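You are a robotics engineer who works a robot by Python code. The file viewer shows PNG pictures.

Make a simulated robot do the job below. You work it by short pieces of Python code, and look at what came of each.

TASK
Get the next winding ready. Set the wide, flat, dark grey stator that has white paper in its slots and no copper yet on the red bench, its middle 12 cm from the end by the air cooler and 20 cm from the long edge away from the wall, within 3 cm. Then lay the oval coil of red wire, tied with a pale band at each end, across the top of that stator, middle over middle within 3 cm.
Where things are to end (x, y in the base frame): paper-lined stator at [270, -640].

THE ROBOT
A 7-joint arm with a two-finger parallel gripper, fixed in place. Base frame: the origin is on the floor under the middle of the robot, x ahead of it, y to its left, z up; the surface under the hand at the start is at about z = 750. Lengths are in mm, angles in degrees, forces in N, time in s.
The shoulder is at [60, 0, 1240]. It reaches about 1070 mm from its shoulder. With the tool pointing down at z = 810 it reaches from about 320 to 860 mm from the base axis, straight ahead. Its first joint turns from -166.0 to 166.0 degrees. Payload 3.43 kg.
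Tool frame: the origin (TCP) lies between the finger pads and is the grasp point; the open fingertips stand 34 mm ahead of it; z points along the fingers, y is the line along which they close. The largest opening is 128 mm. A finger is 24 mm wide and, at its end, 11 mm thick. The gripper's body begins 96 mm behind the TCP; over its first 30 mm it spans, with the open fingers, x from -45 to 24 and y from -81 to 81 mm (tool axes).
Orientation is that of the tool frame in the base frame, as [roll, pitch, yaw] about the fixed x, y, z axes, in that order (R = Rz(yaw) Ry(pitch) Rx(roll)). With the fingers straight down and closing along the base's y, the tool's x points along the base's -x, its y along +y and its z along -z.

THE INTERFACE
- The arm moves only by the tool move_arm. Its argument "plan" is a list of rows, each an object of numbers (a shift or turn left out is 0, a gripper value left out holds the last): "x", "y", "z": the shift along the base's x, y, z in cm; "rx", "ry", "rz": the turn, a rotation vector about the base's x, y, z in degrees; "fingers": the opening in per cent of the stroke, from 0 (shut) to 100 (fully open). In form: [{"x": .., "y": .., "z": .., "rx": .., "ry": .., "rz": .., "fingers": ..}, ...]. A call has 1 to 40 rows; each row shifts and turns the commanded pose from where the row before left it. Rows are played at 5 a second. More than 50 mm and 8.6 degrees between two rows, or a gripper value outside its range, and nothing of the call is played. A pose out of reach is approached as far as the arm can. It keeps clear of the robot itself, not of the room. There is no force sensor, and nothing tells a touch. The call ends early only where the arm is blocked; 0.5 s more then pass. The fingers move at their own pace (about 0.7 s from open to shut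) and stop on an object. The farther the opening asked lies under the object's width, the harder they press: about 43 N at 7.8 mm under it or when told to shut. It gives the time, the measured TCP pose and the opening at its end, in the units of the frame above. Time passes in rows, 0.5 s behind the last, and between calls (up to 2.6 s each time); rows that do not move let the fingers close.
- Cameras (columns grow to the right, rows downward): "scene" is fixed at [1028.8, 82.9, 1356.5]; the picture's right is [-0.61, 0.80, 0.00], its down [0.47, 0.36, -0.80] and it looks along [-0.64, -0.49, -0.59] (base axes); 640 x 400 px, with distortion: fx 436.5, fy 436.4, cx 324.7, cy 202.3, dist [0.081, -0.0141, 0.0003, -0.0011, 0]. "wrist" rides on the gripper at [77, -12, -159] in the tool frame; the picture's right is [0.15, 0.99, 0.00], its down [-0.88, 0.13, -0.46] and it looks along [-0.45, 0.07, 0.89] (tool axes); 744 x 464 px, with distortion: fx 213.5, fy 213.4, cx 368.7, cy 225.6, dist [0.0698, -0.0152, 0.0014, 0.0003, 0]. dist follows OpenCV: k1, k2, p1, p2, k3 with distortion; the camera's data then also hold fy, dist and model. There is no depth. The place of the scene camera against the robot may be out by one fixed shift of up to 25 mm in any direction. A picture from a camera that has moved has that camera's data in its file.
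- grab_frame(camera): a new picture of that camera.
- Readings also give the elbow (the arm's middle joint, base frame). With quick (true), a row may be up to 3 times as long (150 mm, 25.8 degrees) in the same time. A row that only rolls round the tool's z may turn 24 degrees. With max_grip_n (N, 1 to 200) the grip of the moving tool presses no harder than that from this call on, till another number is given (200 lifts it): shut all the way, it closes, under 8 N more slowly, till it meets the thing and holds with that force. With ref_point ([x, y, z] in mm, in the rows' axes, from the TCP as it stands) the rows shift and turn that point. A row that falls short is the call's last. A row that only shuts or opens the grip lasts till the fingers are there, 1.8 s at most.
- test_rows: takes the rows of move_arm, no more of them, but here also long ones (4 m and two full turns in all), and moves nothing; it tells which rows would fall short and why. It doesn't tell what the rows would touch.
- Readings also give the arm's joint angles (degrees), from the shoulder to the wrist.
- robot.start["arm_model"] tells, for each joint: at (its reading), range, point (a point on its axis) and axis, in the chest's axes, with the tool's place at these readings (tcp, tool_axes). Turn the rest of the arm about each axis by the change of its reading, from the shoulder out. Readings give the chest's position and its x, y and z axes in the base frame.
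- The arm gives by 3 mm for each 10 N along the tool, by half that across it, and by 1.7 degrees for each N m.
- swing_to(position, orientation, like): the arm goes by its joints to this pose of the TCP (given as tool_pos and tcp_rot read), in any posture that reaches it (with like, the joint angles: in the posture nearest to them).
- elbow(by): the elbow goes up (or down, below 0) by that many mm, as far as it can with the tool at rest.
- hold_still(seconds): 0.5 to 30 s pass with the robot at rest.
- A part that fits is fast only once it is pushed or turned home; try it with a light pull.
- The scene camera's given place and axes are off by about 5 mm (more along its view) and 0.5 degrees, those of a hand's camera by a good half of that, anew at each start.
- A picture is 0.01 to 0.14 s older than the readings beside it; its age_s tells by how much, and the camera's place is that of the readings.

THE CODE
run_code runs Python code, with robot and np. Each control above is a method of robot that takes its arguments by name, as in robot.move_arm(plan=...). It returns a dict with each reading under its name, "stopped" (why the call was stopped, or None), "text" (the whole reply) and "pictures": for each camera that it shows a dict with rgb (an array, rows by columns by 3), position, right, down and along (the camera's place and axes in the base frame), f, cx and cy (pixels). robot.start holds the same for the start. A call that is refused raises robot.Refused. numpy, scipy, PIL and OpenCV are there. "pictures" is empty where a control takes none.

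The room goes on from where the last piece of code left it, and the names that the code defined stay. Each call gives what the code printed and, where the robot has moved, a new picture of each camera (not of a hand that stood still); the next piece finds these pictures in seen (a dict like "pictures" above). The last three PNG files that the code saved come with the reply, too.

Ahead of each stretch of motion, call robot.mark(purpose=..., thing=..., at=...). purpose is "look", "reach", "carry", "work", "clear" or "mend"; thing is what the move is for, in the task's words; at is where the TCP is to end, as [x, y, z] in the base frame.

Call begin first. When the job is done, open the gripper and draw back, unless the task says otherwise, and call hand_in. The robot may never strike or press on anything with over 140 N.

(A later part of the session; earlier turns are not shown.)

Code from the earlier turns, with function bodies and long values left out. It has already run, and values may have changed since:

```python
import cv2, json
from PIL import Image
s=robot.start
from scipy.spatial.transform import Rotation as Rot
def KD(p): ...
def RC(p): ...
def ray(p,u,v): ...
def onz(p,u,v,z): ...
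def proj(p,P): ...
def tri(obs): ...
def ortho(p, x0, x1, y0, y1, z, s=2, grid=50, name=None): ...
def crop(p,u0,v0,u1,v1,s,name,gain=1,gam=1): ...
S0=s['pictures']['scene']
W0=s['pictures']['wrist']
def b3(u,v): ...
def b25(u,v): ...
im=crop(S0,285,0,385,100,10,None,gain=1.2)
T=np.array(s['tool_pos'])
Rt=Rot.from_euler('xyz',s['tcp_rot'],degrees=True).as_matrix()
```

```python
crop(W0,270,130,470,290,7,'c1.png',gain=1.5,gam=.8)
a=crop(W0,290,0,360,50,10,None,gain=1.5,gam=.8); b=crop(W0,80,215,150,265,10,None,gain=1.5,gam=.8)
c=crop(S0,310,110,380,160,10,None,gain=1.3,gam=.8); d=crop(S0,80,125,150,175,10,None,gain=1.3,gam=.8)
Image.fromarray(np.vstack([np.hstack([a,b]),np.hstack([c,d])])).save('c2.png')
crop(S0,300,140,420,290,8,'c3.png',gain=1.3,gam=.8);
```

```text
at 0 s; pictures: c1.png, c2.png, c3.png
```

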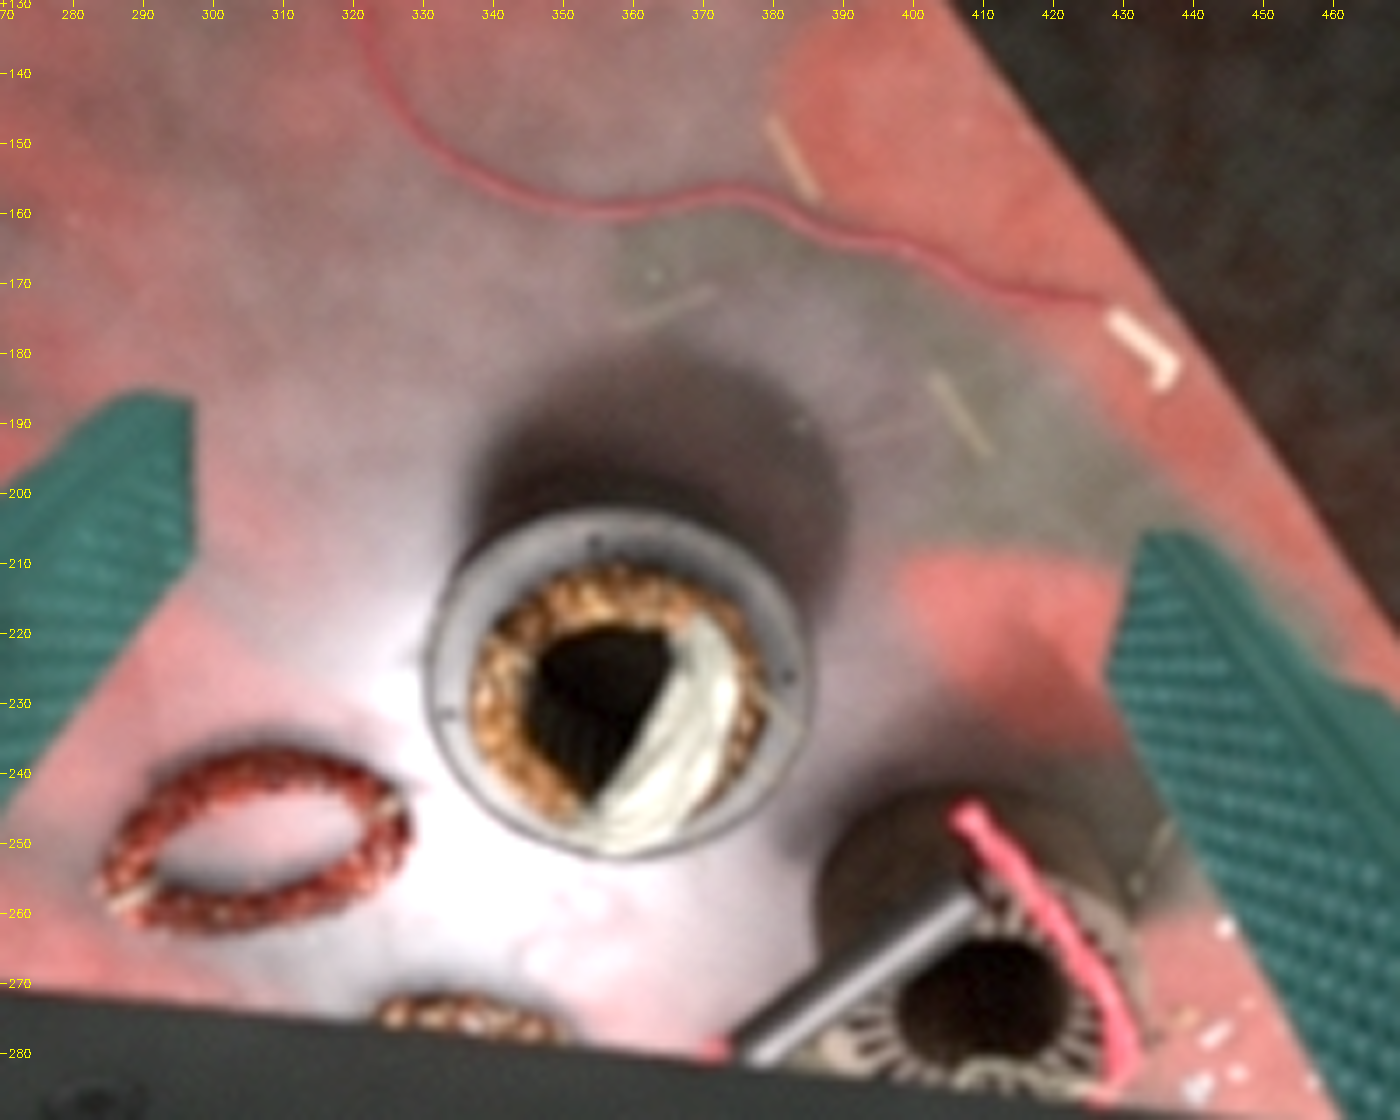

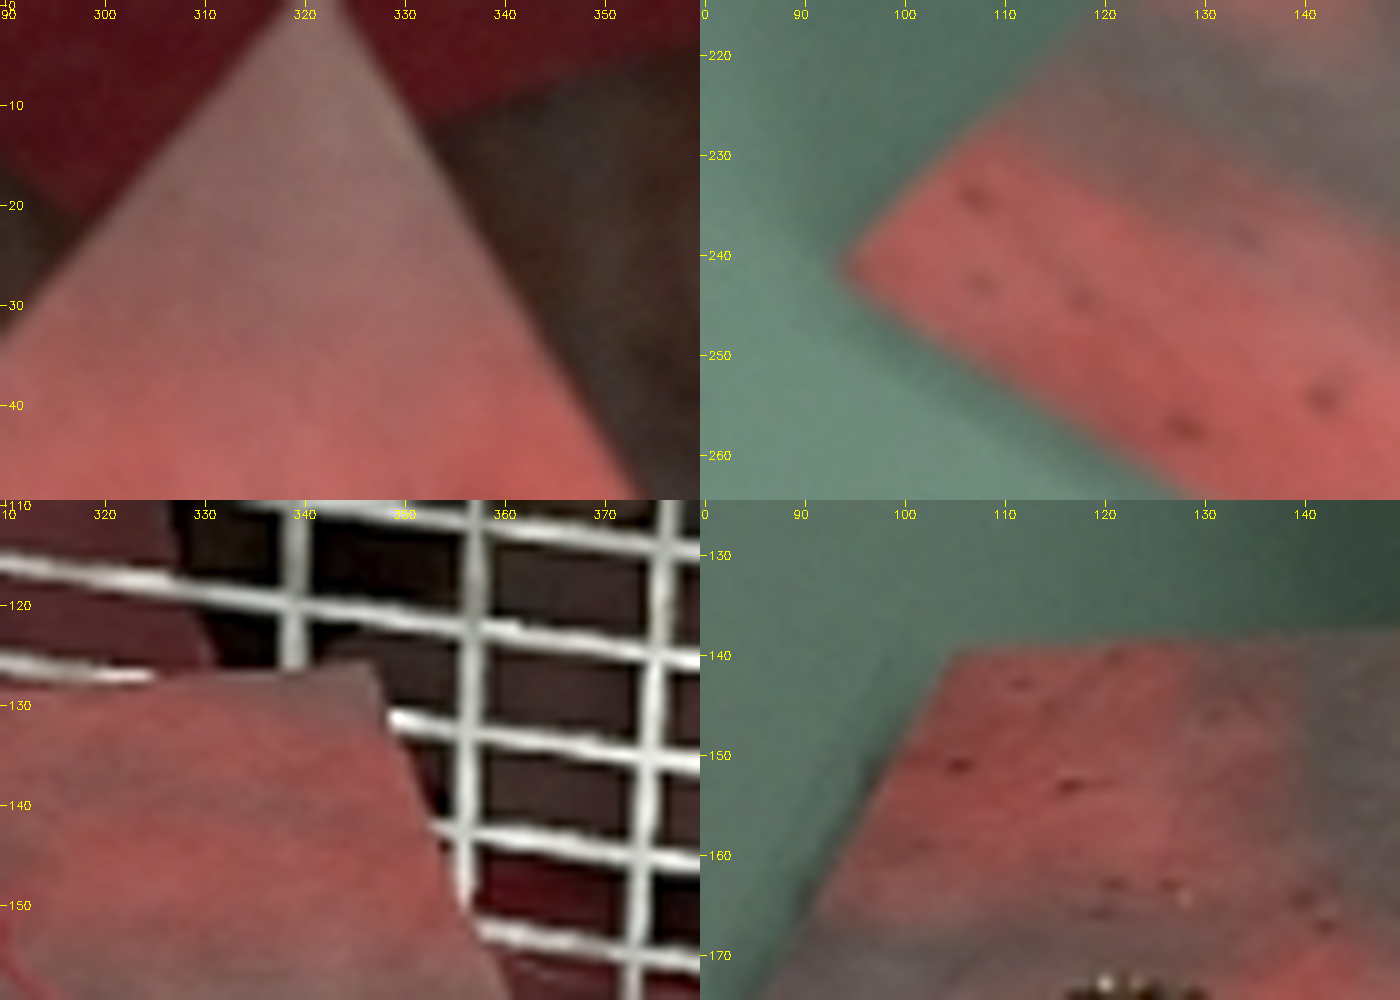

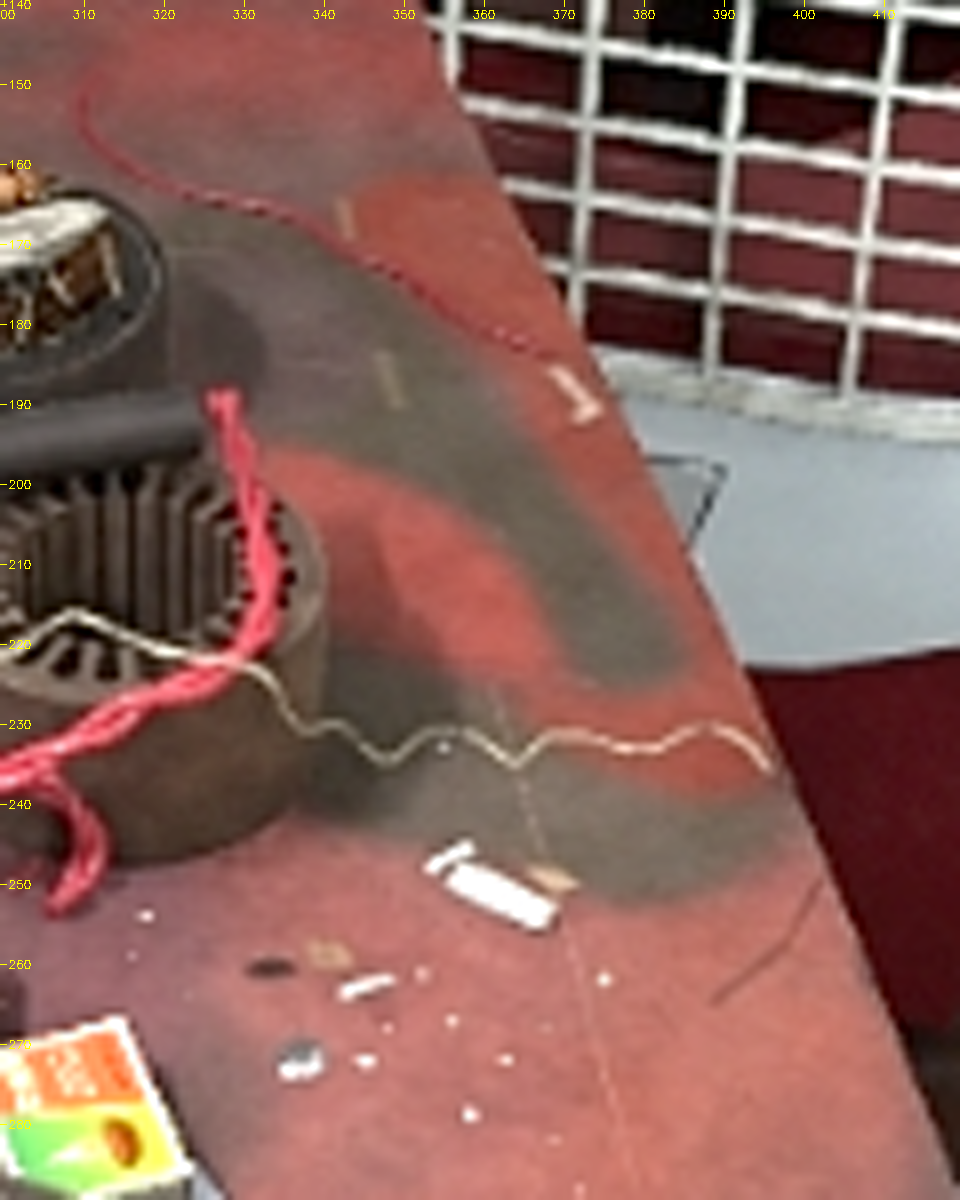

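```python
from scipy.optimize import least_squares
def adj(p,dp,dr):
    q=dict(p);R=RC(p)
    q['position']=np.array(p['position'],float)+R.T@dp
    R2=Rot.from_rotvec(np.radians(dr)).as_matrix()@R
    q['right'],q['down'],q['along']=R2
    return q
views={'S':S0,'W0':W0}
# name: (height over bench or None, [(view,u,v)])
pts={
'cn':(0,[('S',346.7,125.6),('W0',321.6,-3.8)]),
'cw':(0,[('S',104.8,139.6),('W0',92.8,241.3)]),
'd1':(0,[('S',105.5,151.1),('W0',128,257.1)]),
'd2':(0,[('S',116.5,153.1),('W0',141.8,254.3)]),
'd3':(0,[('S',111.5,142.8),('W0',107.6,242.8)]),
'd4':(0,[('S',121.2,140.1),('W0',106.7,234.1)]),
's1':(0,[('S',342.7,166.7),('W0',382.8,152)]),
's2':(0,[('S',348.2,187),('W0',407,188.8)]),
'w1':(2,[('S',368.8,185.8),('W0',428.5,174.8)]),
'w2':(2,[('S',374,190.3),('W0',437.2,181.8)]),
'w3':(2,[('S',345.3,262.8),('W0',443.2,277.4)]),
'w4':(1,[('S',345.2,272),('W0',446.2,282.8)]),
'w5':(1,[('S',355,232.8),('W0',432,255.5)]),
'rt':(None,[('S',327.5,189),('W0',407.7,246)]),
}
fing=[('S',T+Rt@[-12,-64,34],304.0,68.8),('S',T+Rt@[-12,-75,34],300.5,67.8),('S',T+Rt@[12,-64,34],310.3,66.0),
('S',T+Rt@[-12,64,34],350.2,82.0),('S',T+Rt@[-12,75,34],354.7,83.0),('S',T+Rt@[12,75,34],360.2,79.8),
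('W0',T+Rt@[12,-64,34],297.2,186.3),('W0',T+Rt@[-12,-64,34],297.8,209.5),('W0',T+Rt@[12,64,34],432.5,205),('W0',T+Rt@[-12,64,34],427,226)]
def bundle(verbose=True):
    names=list(pts)
    x0=[0]*12+[750]
    for n in names:
        h,o=pts[n]; x0+=list(onz(views[o[0][0]],o[0][1],o[0][2],750+(h or 30)))
    def cams(x): return {k:(adj(v,x[0:3],x[3:6]) if k[0]=='S' else adj(v,x[6:9],x[9:12])) for k,v in views.items()}
    def res(x):
        C=cams(x);r=[x[0:3]/14,x[3:6]/.4,x[6:9]/2.5,x[9:12]/.3,[(x[12]-750)/4]]
        for i,n in enumerate(names):
            P=x[13+3*i:16+3*i];h,o=pts[n]
            if h is not None: r.append([(P[2]-x[12]-h)/.7])
            for k,u,v in o: r.append((proj(C[k],P)[0]-[u,v])/.5)
        for k,P,u,v in fing: r.append((proj(C[k],P)[0]-[u,v])/1.0)
        return np.concatenate(r)
    o=least_squares(res,np.array(x0,float),loss='soft_l1')
    x=o.x;C=cams(x)
    cov=np.linalg.inv(o.jac.T@o.jac)
    if verbose:
        print('cost',o.cost,'\nscene',x[:6].round(2),'\nwrist',x[6:12].round(2),'\nz',x[12].round(1),'sd',np.sqrt(np.diag(cov))[:13].round(2))
        for i,n in enumerate(names):
            P=x[13+3*i:16+3*i];print(n,P.round(1),[(proj(C[k],P)[0]-[u,v]).round(1).tolist() for k,u,v in pts[n][1]])
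        print([(proj(C[k],P)[0]-[u,v]).round(1).tolist() for k,P,u,v in fing])
    return x,{n:x[13+3*i:16+3*i] for i,n in enumerate(names)}
cal,PP=bundle()
def fs(p): return adj(p,cal[0:3],cal[3:6])
def fw(p): return adj(p,cal[6:9],cal[9:12])
ZB=cal[12]
Sc=fs(S0)
e1=PP['cw']-PP['cn'];e1/=np.linalg.norm(e1)
q=onz(Sc,419,289,ZB); e2=q-PP['cn'];e2/=np.linalg.norm(e2)
print(e1,e2,np.degrees(np.arccos(e1@e2)),'target',PP['cn']+200*e1+120*e2)
# stator
def c9(x,y): return 225+x/9-.5,255+y/9-.5
top=[c9(*a) for a in [(146,625),(175,500),(260,390),(400,305),(570,270),(700,287),(850,365),(925,465),(950,570),(925,700),(830,820),(690,897),(520,926),(370,900),(230,810),(165,715)]]
bot=[c9(*a) for a in [(560,1015),(400,995),(300,940),(225,865),(650,1005)]]
bore=[c9(*a) for a in [(570,375),(440,392),(330,480),(290,600),(330,710),(430,775),(540,790),(650,768),(770,680),(815,570),(780,470),(690,400)]]
def fitst(cam):
    def r(x):
        cx,cy,R,h,ri=x
        return [np.hypot(*(onz(cam,*a,ZB+h)[:2]-[cx,cy]))-R for a in top]+[np.hypot(*(onz(cam,*a,ZB)[:2]-[cx,cy]))-R for a in bot]+[np.hypot(*(onz(cam,*a,ZB+h)[:2]-[cx,cy]))-ri for a in bore]
    o=least_squares(r,[700,-250,70,30,45]);return o.x.round(1),o.fun.round(1)
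print(fitst(Sc))
ortho(Sc,450,900,-500,0,ZB+28,s=2.5,name='o_scene.png');
```

```text
cost 30.136467422259745 
scene [-11.64   3.78   1.27   0.42   0.21   0.18] 
wrist [ 2.79 -1.91 -0.14 -0.15 -0.05 -0.16] 
z 751.7 sd [4.8  4.95 7.66 0.28 0.25 0.17 0.9  1.13 1.27 0.27 0.18 0.22 2.35]
cn [  58.5 -594.1  751.8] [[-0.2, 0.3], [0.0, -0.1]]
cw [  540.6 -1073.    751.5] [[0.2, 0.0], [-0.1, 0.2]]
d1 [  574.8 -1014.1   751.7] [[-0.0, 0.0], [0.0, -0.0]]
d2 [ 563.1 -982.7  751.7] [[0.1, 0.0], [-0.0, 0.0]]
d3 [  539.7 -1043.5   751.7] [[-0.0, -0.1], [0.0, -0.0]]
d4 [  515.8 -1036.8   751.8] [[-0.2, 0.0], [0.1, -0.2]]
s1 [ 251.2 -469.9  751.8] [[0.0, 0.2], [-0.1, -0.0]]
s2 [ 316.4 -406.6  751.6] [[0.1, -0.0], [-0.1, 0.1]]
w1 [ 281.7 -370.5  753.3] [[0.1, -0.7], [0.0, 0.2]]
w2 [ 292.7 -349.1  753.6] [[-0.0, -0.1], [0.1, 0.0]]
w3 [ 532.6 -262.4  753.7] [[-0.0, 0.0], [0.0, -0.1]]
w4 [ 550.9 -249.1  752.5] [[0.2, -0.1], [-0.2, 0.3]]
w5 [ 459.  -310.6  753.1] [[-8.2, 0.4], [0.6, -4.4]]
rt [ 420.1 -390.8  810.1] [[0.1, 0.0], [-0.1, 0.1]]
[[-0.0, -0.0], [-0.2, -0.1], [0.3, -0.2], [-0.1, -0.1], [-0.3, 0.1], [0.5, -0.1], [0.5, -0.5], [0.1, 0.3], [0.3, -0.5], [-0.9, 0.5]]
[ 7.09526119e-01 -7.04679016e-01 -4.13519868e-04] [ 6.84378909e-01  7.29126507e-01 -2.12037548e-04] 91.61683506424745 target [ 282.49021421 -647.58157687  751.70949052]
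(array([ 712.1, -253.8,   71.5,   24.6,   46.3]), array([ 0.6,  0.6,  0.2, -0. ,  0.1, -0.3, -0.4, -0.4, -0. ,  0.9,  0.9,
        0.3,  0. , -0.3, -0.7,  0. ,  0.4, -0.2, -1.4, -1.8,  1.4, -1.2,
        1.5,  0.9,  0.5,  0.5, -0.2, -0.7, -0.5, -0.2,  0.8, -0.3, -1.1]))
at 0 s; pictures: o_scene.png
```

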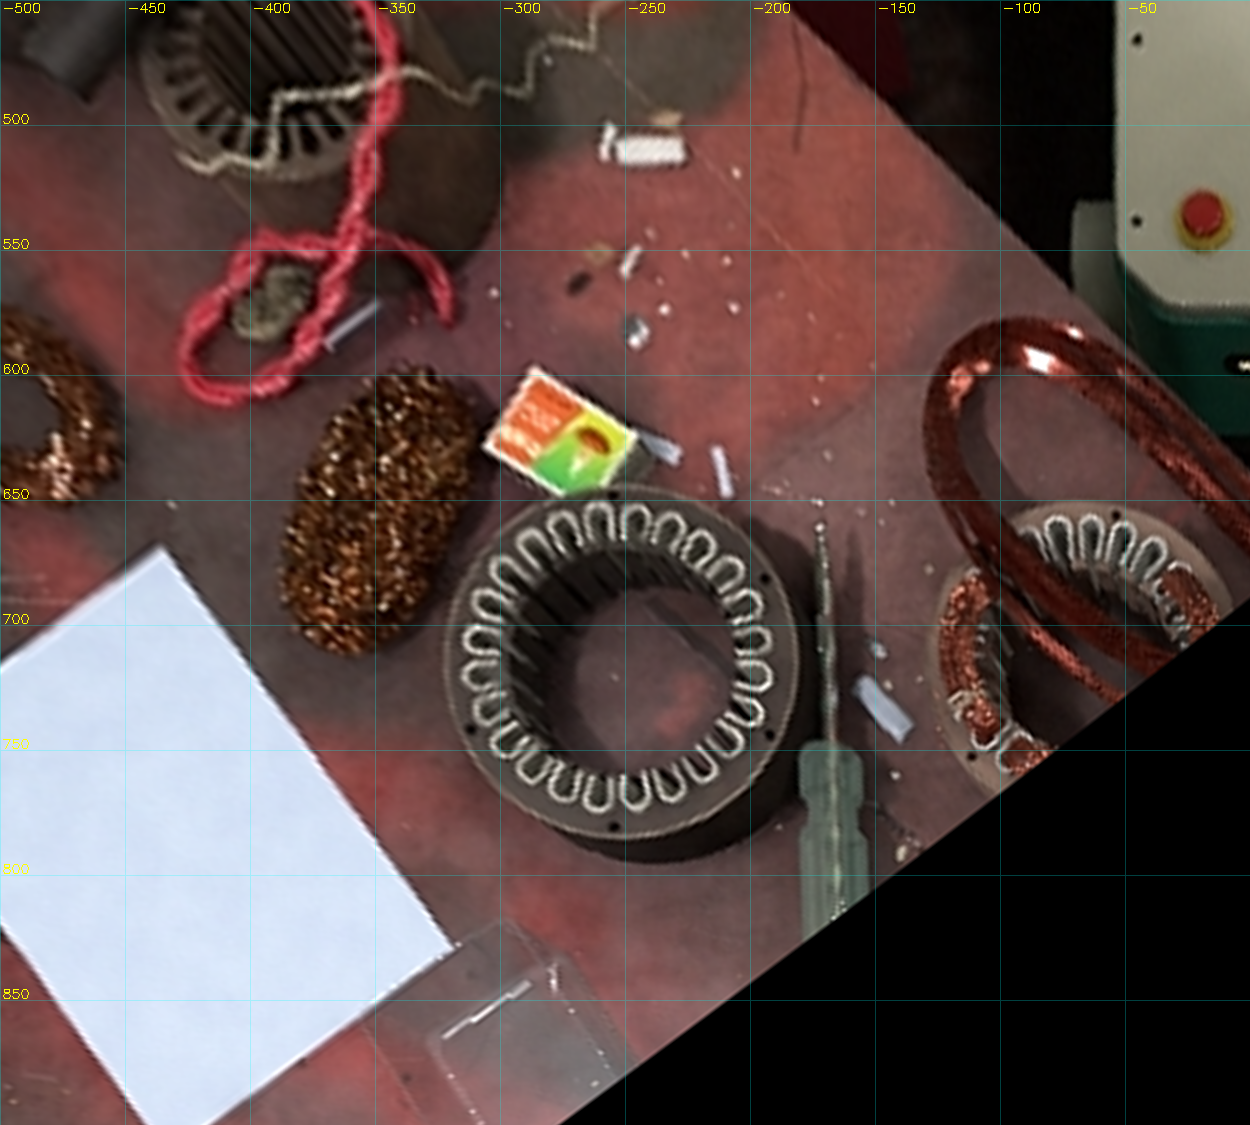

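```python
del pts['w5']
cal,PP=bundle(False);ZB=cal[12];Sc=fs(S0);Wc=fw(W0);print(cal[:13].round(2))
st,_=fitst(Sc);print(st)
ib=[c9(*a) for a in [(600,478),(500,490),(400,530),(330,610),(700,490),(780,560)]]
for h in (0,):
    print([round(np.hypot(*(onz(Sc,*a,ZB+h)[:2]-st[:2])),1) for a in ib])
def circ(c,r,z,n=90):
    a=np.linspace(0,2*np.pi,n);return np.c_[c[0]+r*np.cos(a),c[1]+r*np.sin(a),np.full(n,z)]
def overlay(p,curves,box,sc,name,gain=1.3,gam=.8):
    im=crop(p,*box,sc,None,gain,gam)
    for P,col in curves:
        for q in proj(p,P): cv2.circle(im,(int((q[0]-box[0]+.5)*sc),int((q[1]-box[1]+.5)*sc)),1,col,-1)
    Image.fromarray(im).save(name)
overlay(Sc,[(circ(st,st[2],ZB),(255,0,0)),(circ(st,st[2],ZB+st[3]),(0,255,0)),(circ(st,st[4],ZB),(255,0,255)),(circ(st,st[4],ZB+st[3]),(0,255,255))],(225,265,355,380),9,'c1.png')
ortho(Wc,150,620,-800,-400,ZB+5,s=2.5,name='o_wrist.png')
ortho(Sc,150,620,-800,-400,ZB+5,s=2.5,name='o_scene.png')

R0=Rot.from_euler('xyz',[180,0,180],degrees=True)
cmd={'p':np.array(s['tool_pos'],float),'R':Rot.from_euler('xyz',s['tcp_rot'],degrees=True),'f':100.}
def RY(yaw): return Rot.from_euler('z',yaw,degrees=True)*R0
def make(ctrl,R1=None,f1=None,vmax=42,wmax=7.5,nmin=3,rspan=(0,1),fspan=(0,1),ease=1.0):
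    """Bezier from the commanded pose through control points; eased rows."""
    C=np.array([cmd['p']]+[np.array(c,float) for c in ctrl])
    t=np.linspace(0,1,600)[:,None];B=[np.repeat(c[None],600,0) for c in C]
    while len(B)>1: B=[(1-t)*a+t*b for a,b in zip(B[:-1],B[1:])]
    B=B[0];L=np.r_[0,np.cumsum(np.linalg.norm(np.diff(B,axis=0),axis=1))]
    rv=((R1 if R1 is not None else cmd['R'])*cmd['R'].inv()).as_rotvec(degrees=True)
    f0=cmd['f'];f1=f0 if f1 is None else f1
    def sp(u,a): 
        w=np.clip((u-a[0])/(a[1]-a[0]),0,1);return w
    for n in range(nmin,41):
        k=np.arange(n)+.5; ramp=max(1.,min(n/2,4*ease))
        v=np.sin(np.pi/2*np.minimum(1,np.minimum(k,n-k)/ramp)); u=np.r_[0,np.cumsum(v)]/v.sum()
        P=np.stack([np.interp(u*L[-1],L,B[:,i]) for i in range(3)],1) if L[-1]>1e-6 else np.repeat(C[:1],n+1,0)
        ur=sp(u,rspan);uf=sp(u,fspan)
        if np.linalg.norm(np.diff(P,axis=0),axis=1).max()<=vmax and np.diff(ur).max()*np.linalg.norm(rv)<=wmax: break
    rows=[]
    for i in range(n):
        d=(P[i+1]-P[i])/10;r=rv*(ur[i+1]-ur[i])
        rows.append(dict(x=float(d[0]),y=float(d[1]),z=float(d[2]),rx=float(r[0]),ry=float(r[1]),rz=float(r[2]),fingers=float(f0+(f1-f0)*uf[i+1])))
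    return rows,P
def commit(rows):
    for r in rows:
        cmd['p']=cmd['p']+10*np.array([r.get('x',0),r.get('y',0),r.get('z',0)])
        cmd['R']=Rot.from_rotvec([r.get('rx',0),r.get('ry',0),r.get('rz',0)],degrees=True)*cmd['R']
        cmd['f']=r.get('fingers',cmd['f'])
def go(rows,**k):
    r=robot.move_arm(plan=rows,**k);commit(rows)
    print(r['text']);print('stopped',r['stopped'],'cmd',cmd['p'].round(1),cmd['R'].as_euler('xyz',degrees=True).round(1))
    return r
a=np.radians(-55);G=np.array([st[0]+59*np.cos(a),st[1]+59*np.sin(a)]);print(G)
rows,P=make([[620,-360,1030],[*G,990],[*G,875]],RY(35),48,rspan=(0,.9),fspan=(.1,.8))
print(len(rows),P.round())
print(robot.test_rows(plan=rows+[dict(z=-8.6),dict(z=13),dict(x=-50,y=-39,rz=-65),dict(z=-13)])['text'])
```

```text
[-1.0470e+01  2.6900e+00  8.6000e-01  4.8000e-01  2.7000e-01  1.8000e-01
  2.8400e+00 -1.9500e+00 -6.0000e-02 -1.3000e-01 -3.0000e-02 -1.7000e-01
  7.5134e+02]
[ 711.6 -253.7   71.5   24.7   46.4]
[np.float64(41.4), np.float64(40.9), np.float64(43.5), np.float64(44.8), np.float64(45.1), np.float64(45.4)]
[ 745.44100974 -302.02997061]
17 [[ 272. -499. 1030.]
 [ 280. -496. 1030.]
 [ 301. -487. 1030.]
 [ 333. -474. 1029.]
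 [ 370. -459. 1028.]
 [ 408. -444. 1027.]
 [ 446. -429. 1025.]
 [ 484. -413. 1023.]
 [ 522. -397. 1019.]
 [ 560. -382. 1014.]
 [ 597. -366. 1007.]
 [ 634. -351.  997.]
 [ 670. -335.  984.]
 [ 703. -321.  964.]
 [ 729. -309.  936.]
 [ 742. -304.  906.]
 [ 745. -302.  883.]
 [ 745. -302.  875.]]
every row is in reach
at 0 s; pictures: scene, wrist, c1.png, o_wrist.png, o_scene.png
```

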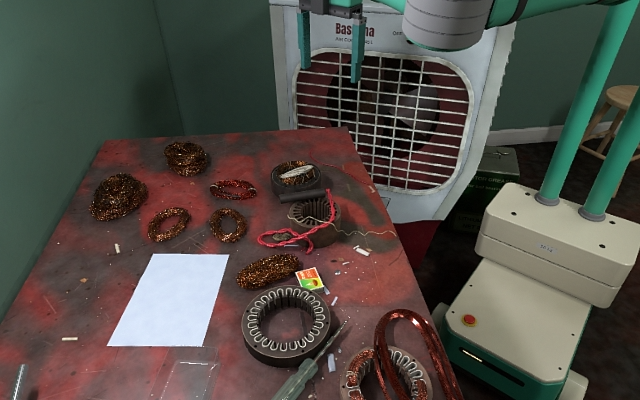

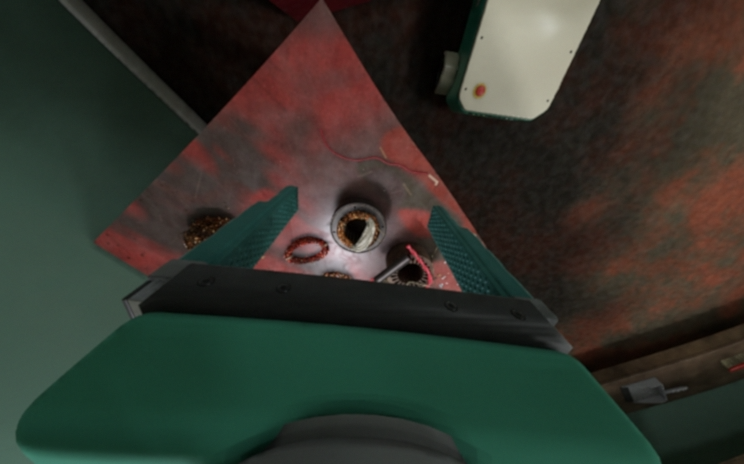

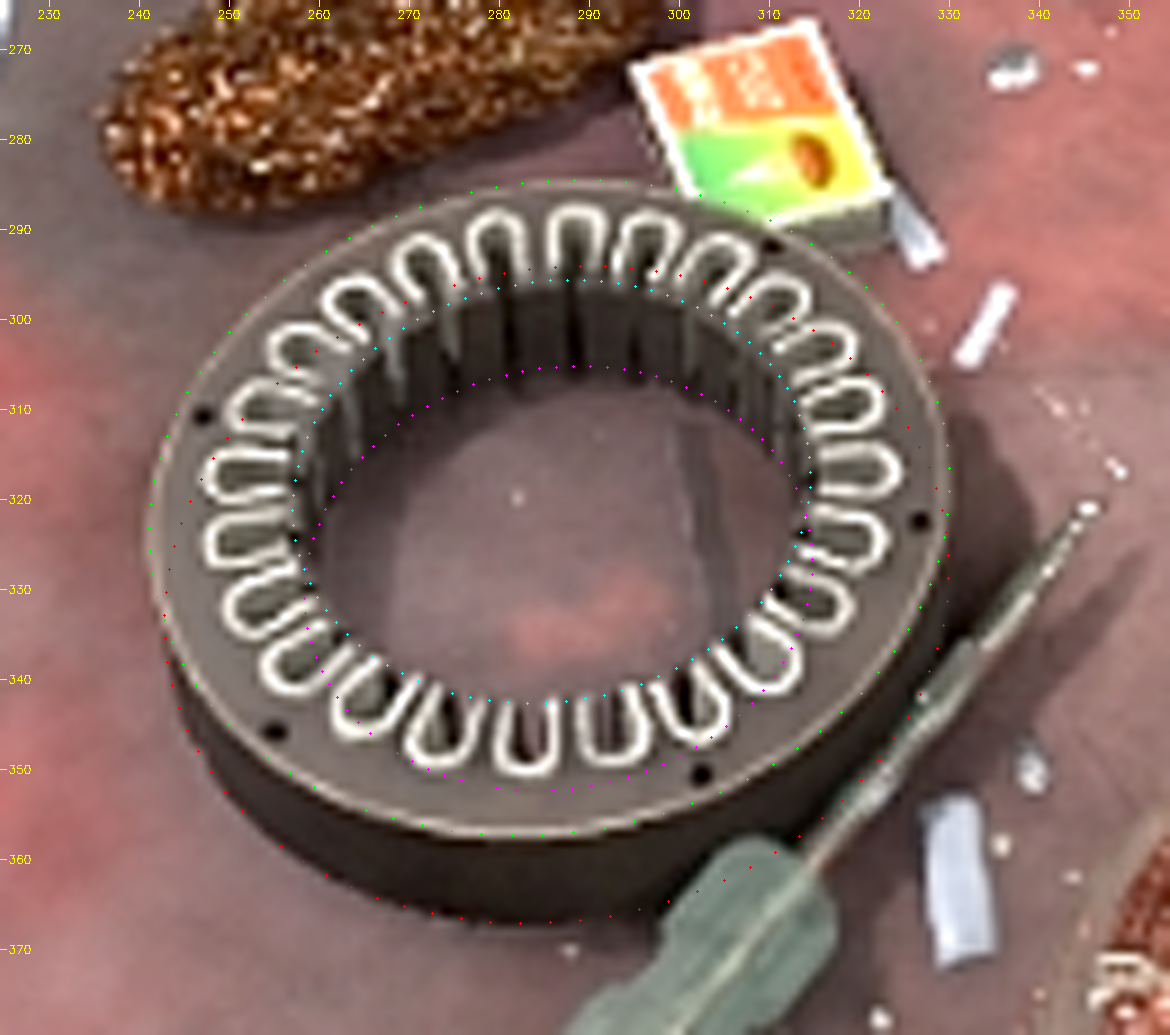

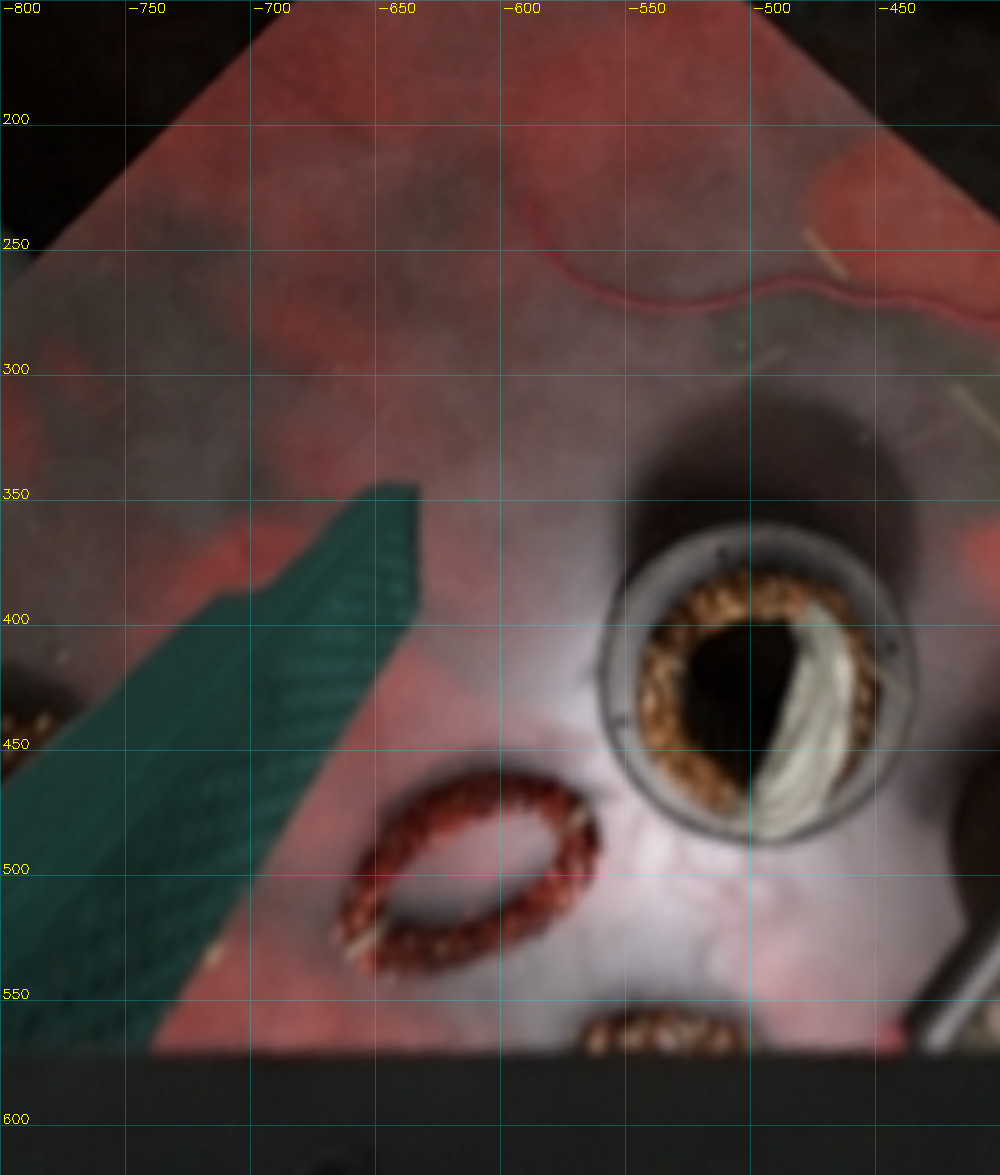

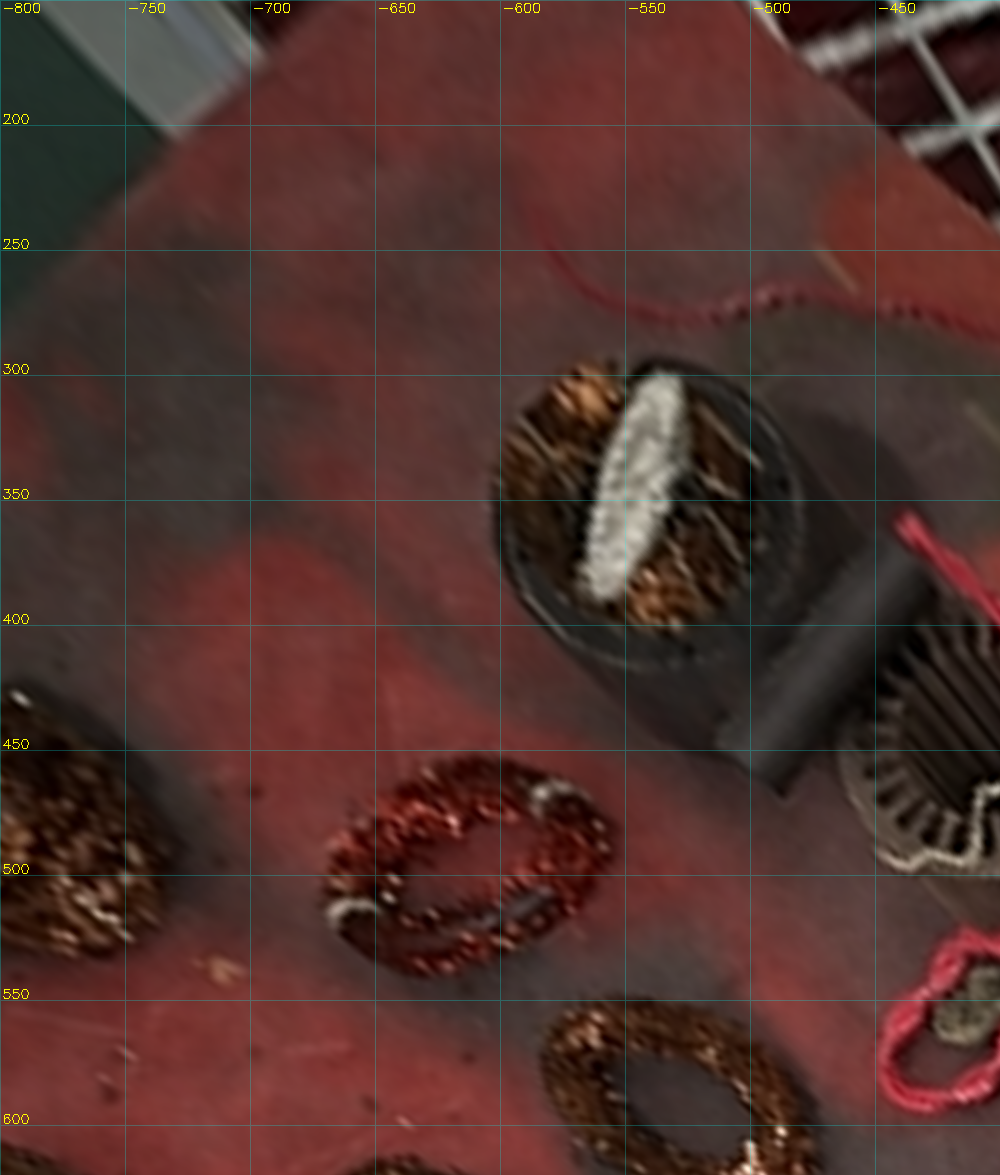

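```python
robot.mark(purpose='reach',thing='paper-lined stator',at=[float(G[0]),float(G[1]),789.])
rows,P=make([[620,-360,1030],[*G,980],[*G,860]],RY(35),45,rspan=(0,.9),fspan=(.1,.8))
r1=go(rows)
```

```text
time_s: 3.9
tool_pos: [746.6, -301.6, 860.6]
tcp_rot: [179.9, 0.0, -145.1]
opening: 57.8
joint angles: [-3.2, 77.5, 86.8, 56.7, -77.8, -85.8, -88.5]
elbow: [487.6, -14.4, 1149.8]
joints allow a turn about the tool's z of: [260.0, -80.0]
chest position: [59.3, -0.3, 1240.9]
chest axes: [[1.0, 0.0002, 0.0], [-0.0002, 1.0, 0.0], [0.0, 0.0, 1.0]]
stopped None cmd [ 745.4 -302.   860. ] [ 180.    0. -145.]
at 4 s; pictures: scene, wrist
```

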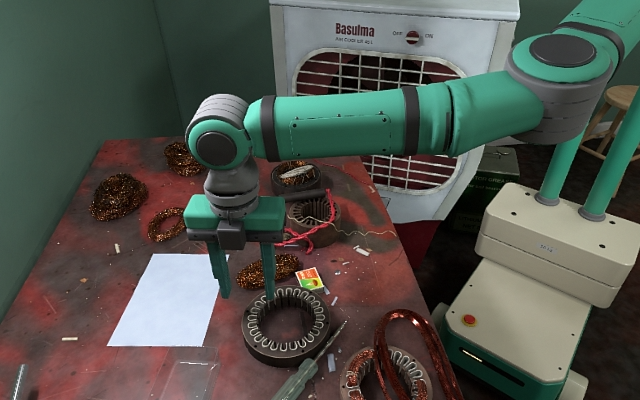

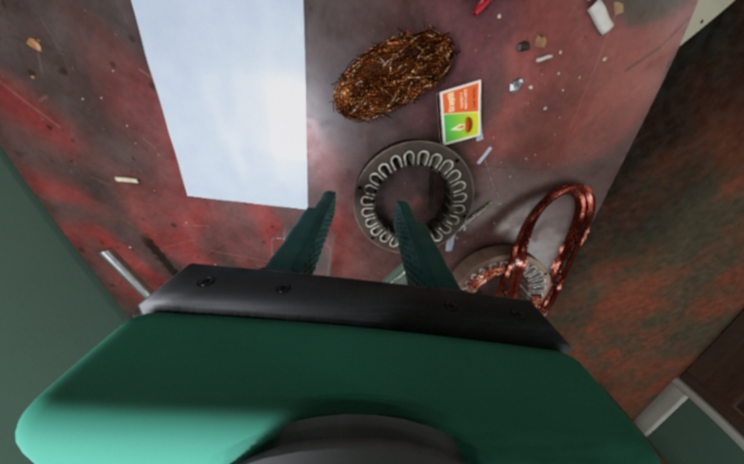

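```python
S1=seen['scene'];W1=seen['wrist']
print({k:v for k,v in W1.items() if k!='rgb'})
W1c=fw(W1)
overlay(W1c,[(circ(st,st[2],ZB+st[3]),(0,255,0)),(circ(st,st[4],ZB+st[3]),(0,255,255))],(340,125,500,265),8,'c1.png',gain=1.4)
crop(W1,420,0,640,170,6,'c2.png',gain=1.3,gam=.8)
crop(S1,200,240,340,380,8,'c3.png',gain=1.3,gam=.8);
```

```text
{'position': array([ 691.1, -354.4, 1019.6]), 'right': array([-0.6859,  0.7277, -0.0011]), 'down': array([0.6476, 0.611 , 0.4552]), 'along': array([ 0.3319,  0.3116, -0.8904]), 'f': 213.5, 'cx': 368.7, 'cy': 225.6, 'fy': 213.4, 'dist': array([ 0.0698, -0.0152,  0.0014,  0.0003,  0.    ]), 'model': 'radial', 'age_s': 0.044}
at 4 s; pictures: c1.png, c2.png, c3.png
```

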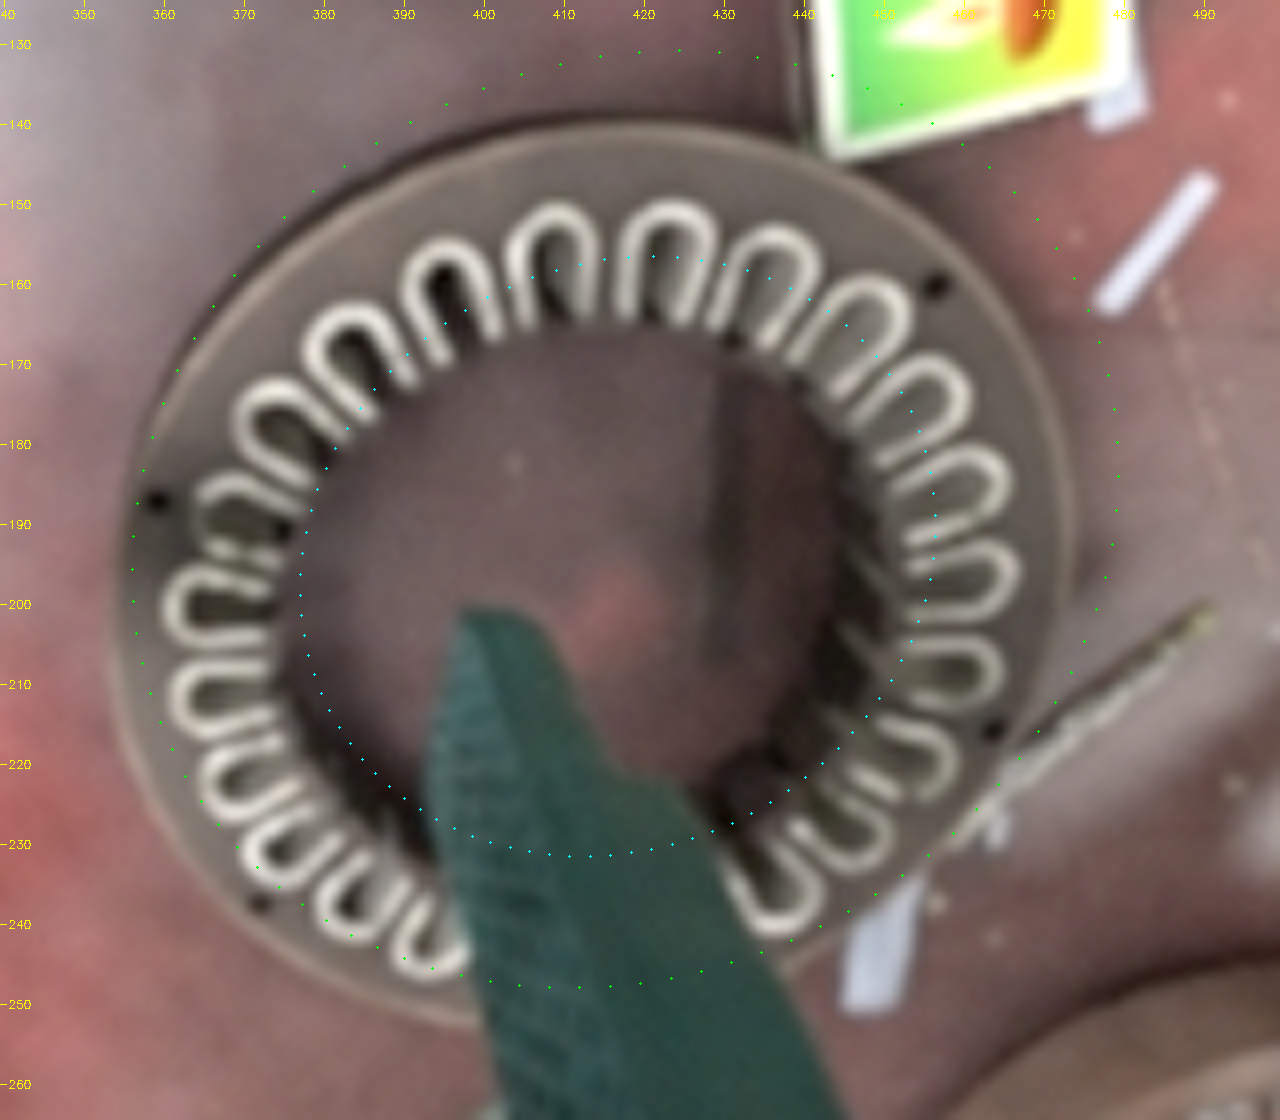

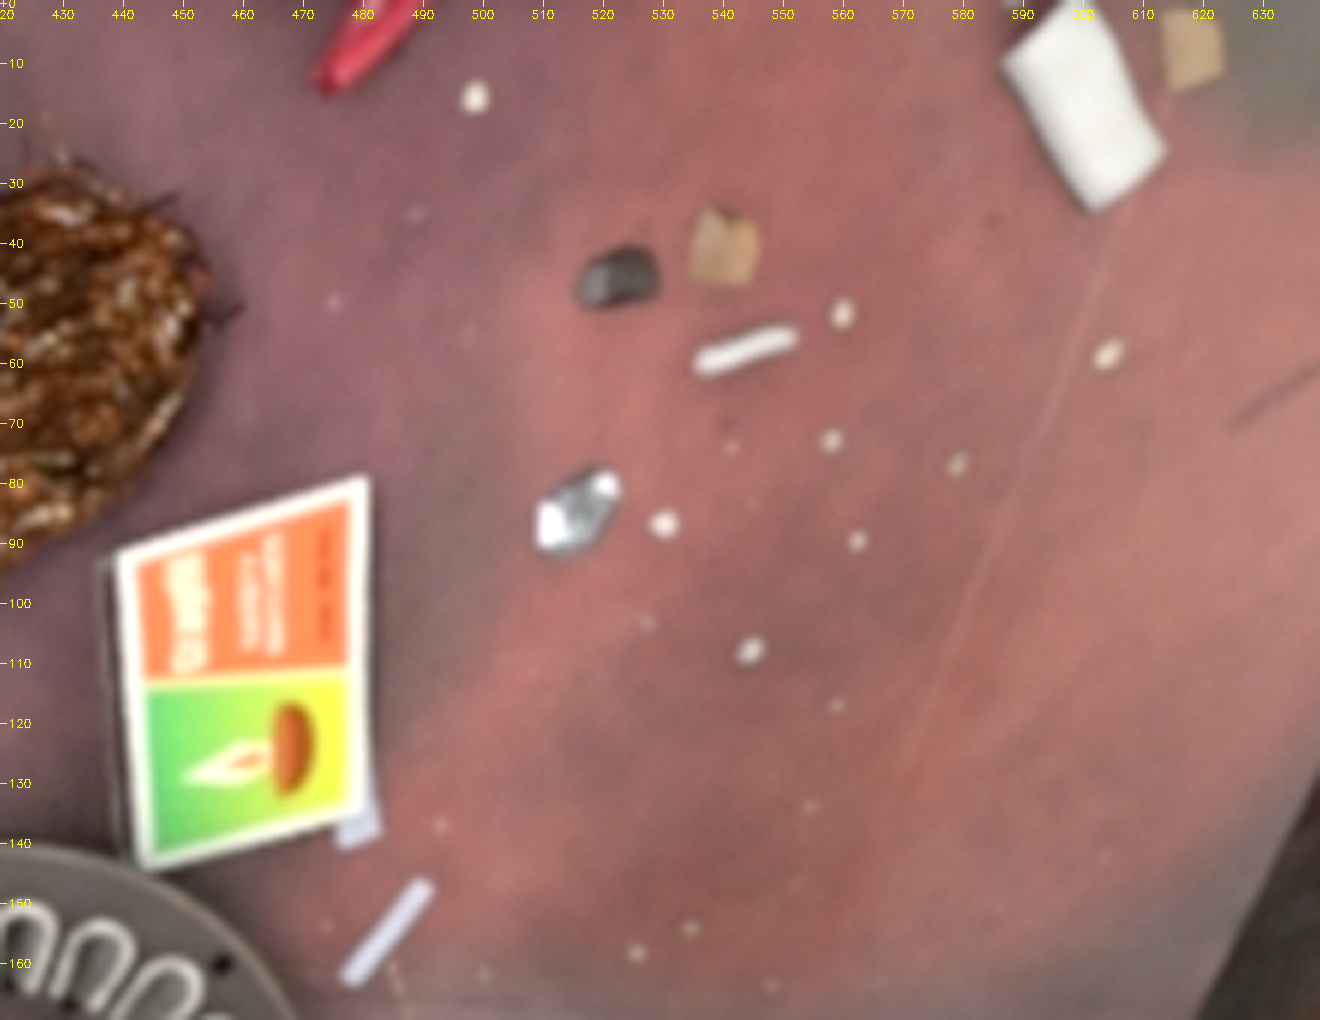

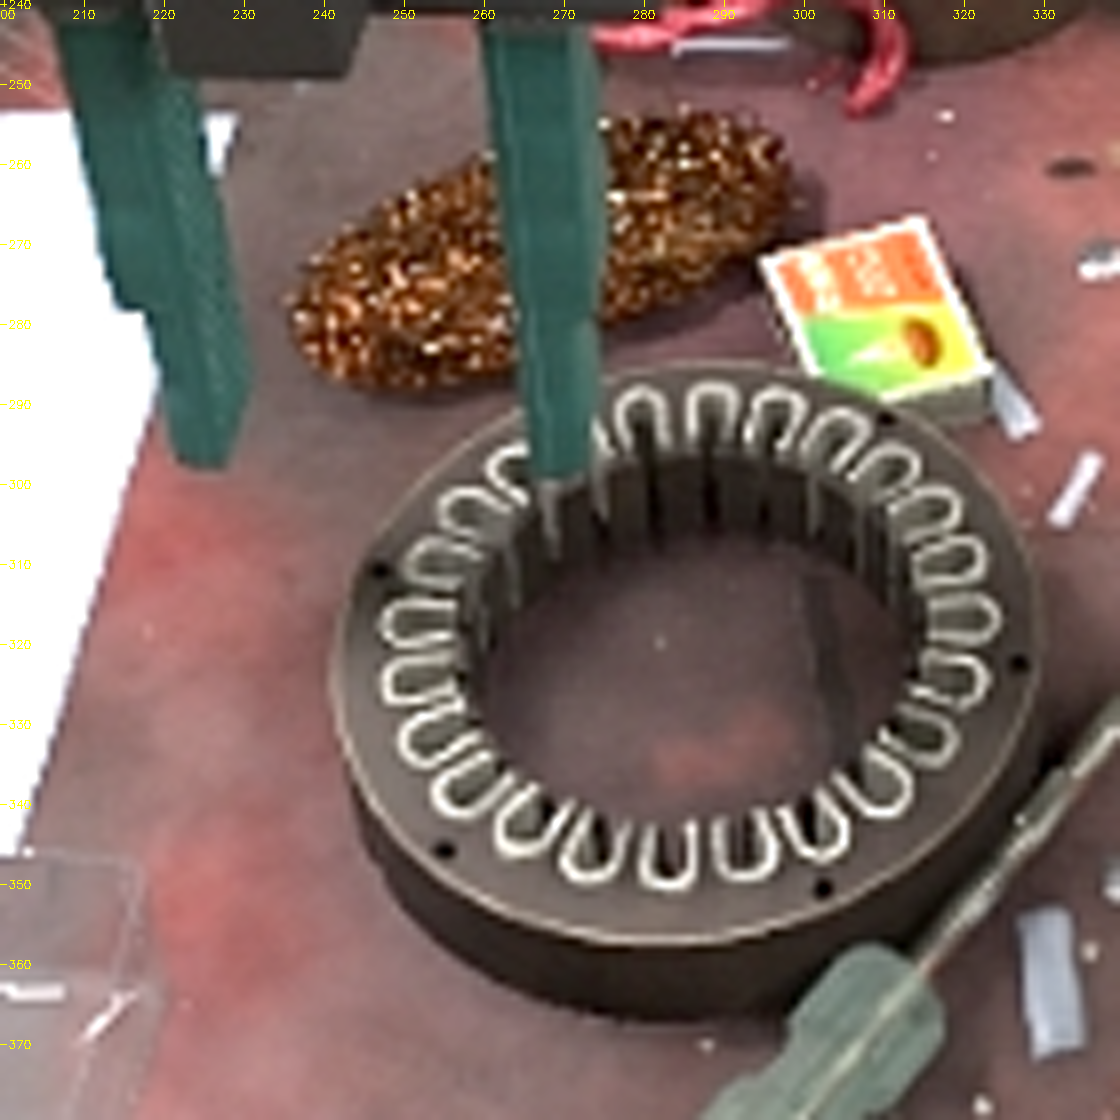

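```python
views['W1']=W1
T1=np.array(r1['tool_pos']);Rt1=Rot.from_euler('xyz',r1['tcp_rot'],degrees=True).as_matrix()
pts.update({
'h1':(None,[('S',310.3,291.7),('W1',456.6,160.2)]),
'h2':(None,[('S',326.8,322.4),('W1',463.7,215.8)]),
'h3':(None,[('S',247.1,310.7),('W1',359.3,187.1)]),
'h4':(None,[('S',255.1,345.7),('W1',372.1,237.5)]),
'p1':(.5,[('S',282.1,319.7),('W1',404,182.5)]),
'p2':(1,[('S',317.8,253.9),('W1',498.6,15.8)]),
'p3':(1,[('S',358.3,278.7),('W1',544.5,107.8)]),
'p4':(1,[('S',375,261.9),('W1',604.2,58.4)]),
'p5':(1,[('S',356,267),('W1',558.2,72.9)]),
'p6':(1,[('S',362.8,271.9),('W1',562.5,89.6)]),
'm1':(None,[('S',294.6,271.6),('W1',438.8,91.3)]),
'm2':(None,[('S',314.8,266.5),('W1',481,78.6)]),
})
pts['w3'][1].append(('W1',543.8,57.7));pts['w4'][1].append(('W1',530.2,86.8))
h=57.8/2
fing+=[('S',T1+Rt1@[-12,-h,34],226.8,298),('S',T1+Rt1@[-12,-h-11,34],221.3,297.8),('S',T1+Rt1@[12,-h,34],231,286.5),('S',T1+Rt1@[-12,h,34],265.8,299.2),('S',T1+Rt1@[-12,h+11,34],272.5,299.3)]
cal,PP=bundle();ZB=cal[12];Sc=fs(S0);W1c=fw(W1)
print(fitst(Sc))
def c8(x,y): return 340+x/8-.5,125+y/8-.5
tw=[c8(*a) for a in [(630,115),(450,150),(270,265),(165,400),(112,600),(112,720),(160,840),(280,965),(470,1026),(800,965),(1040,700),(1077,520),(1040,360),(940,220),(780,137)]]
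def fitc(cam,uv,z):
    Q=np.array([onz(cam,*a,z)[:2] for a in uv]);o=least_squares(lambda x:np.linalg.norm(Q-x[:2],axis=1)-x[2],[*Q.mean(0),60]);return o.x.round(1),o.fun.round(1)
zt=np.mean([PP[k][2] for k in('h1','h2','h3','h4')]);print(zt)
print(fitc(W1c,tw,zt),fitc(Sc,top,zt))
ortho(W1c,600,850,-400,-130,zt,s=4,grid=25,name='o_wrist.png');
```

```text
cost 10.832963035557931 
scene [-15.08   8.53  -9.03   0.34   0.03   0.05] 
wrist [ 3.66 -1.75 -2.45 -0.1   0.04 -0.42] 
z 748.9 sd [2.43 3.38 2.94 0.22 0.15 0.08 0.75 0.88 0.76 0.2  0.11 0.12 1.3 ]
cn [  55.9 -593.4  749.1] [[-0.1, 0.5], [-0.0, -0.1]]
cw [  541.  -1079.8   748.8] [[0.2, 0.0], [-0.1, 0.3]]
d1 [  575.8 -1020.5   748.9] [[-0.0, 0.0], [0.0, -0.0]]
d2 [ 564.1 -988.7  748.9] [[0.0, 0.0], [-0.0, 0.0]]
d3 [  540.2 -1050.1   748.9] [[-0.0, -0.1], [0.0, -0.0]]
d4 [  516.  -1043.2   749.1] [[-0.2, 0.0], [0.1, -0.2]]
s1 [ 251.4 -468.8  749.1] [[0.1, 0.2], [-0.1, -0.1]]
s2 [ 317.6 -405.1  748.9] [[0.1, 0.0], [-0.1, 0.0]]
w1 [ 282.7 -368.3  750.6] [[0.1, -0.6], [-0.0, 0.2]]
w2 [ 293.9 -346.8  750.9] [[-0.0, -0.0], [0.0, 0.0]]
w3 [ 536.7 -260.1  751.1] [[0.0, 0.0], [0.1, -0.2], [-0.1, -0.0]]
w4 [ 555.8 -246.7  749.7] [[0.1, 0.0], [-0.2, 0.3], [0.1, -0.0]]
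rt [ 422.6 -389.5  808.1] [[0.1, 0.0], [-0.1, 0.0]]
h1 [ 653.1 -253.2  777.4] [[0.0, -0.0], [-0.0, 0.0]]
h2 [ 687.2 -191.9  777.2] [[-0.1, 0.1], [0.1, -0.0]]
h3 [ 747.6 -311.2  777. ] [[-0.2, 0.0], [0.1, -0.0]]
h4 [ 787.1 -253.3  777. ] [[-0.1, 0.0], [0.1, -0.0]]
p1 [ 711.  -268.3  749.5] [[0.1, 0.0], [-0.1, -0.0]]
p2 [ 548.9 -319.   749.9] [[-0.2, 0.1], [0.1, 0.0]]
p3 [ 555.2 -217.8  749.8] [[-0.2, -0.0], [0.1, 0.1]]
p4 [ 498.4 -216.2  749.9] [[-0.1, 0.0], [0.0, 0.0]]
p5 [ 532.4 -237.5  750. ] [[0.1, 0.0], [-0.1, -0.0]]
p6 [ 535.8 -220.3  749.9] [[-0.1, 0.1], [0.1, -0.0]]
m1 [ 623.5 -315.5  763.2] [[-0.2, 0.1], [0.1, -0.0]]
m2 [ 590.1 -293.4  763.4] [[-0.0, 0.0], [0.0, -0.0]]
[[0.0, -0.1], [-0.2, -0.2], [0.2, -0.2], [-0.4, -0.4], [-0.7, -0.3], [0.0, -0.4], [0.6, -0.1], [0.3, 0.4], [-1.0, -0.9], [-1.9, -0.1], [1.8, -0.0], [0.2, 0.0], [0.9, -0.2], [-0.1, -0.3], [0.3, -0.2]]
(array([ 718. , -252. ,   72.2,   24.8,   46.8]), array([ 0.5,  0.6,  0.3, -0. ,  0.2, -0.3, -0.4, -0.4, -0.1,  0.9,  0.9,
        0.4,  0.1, -0.3, -0.7,  0. ,  0.5, -0.2, -1.5, -1.8,  1.4, -1.2,
        1.5,  0.9,  0.4,  0.5, -0.1, -0.6, -0.5, -0.2,  0.7, -0.3, -1.1]))
777.1474715812208
(array([ 720.1, -250.4,   72.5]), array([ 0.5,  0.4, -0.3, -0.7, -1.5,  0.2,  0.8,  1.4, -0.4, -0.3, -0.6,
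       -0.1, -0.1,  0.6,  0.3])) (array([ 720. , -250. ,   71.8]), array([ 0.4,  0.5,  0.2,  0. ,  0.2, -0.3, -0.4, -0.5, -0.2,  0.7,  0.7,
        0.2, -0.2, -0.5, -0.9, -0.1]))
at 4 s; pictures: o_wrist.png
```

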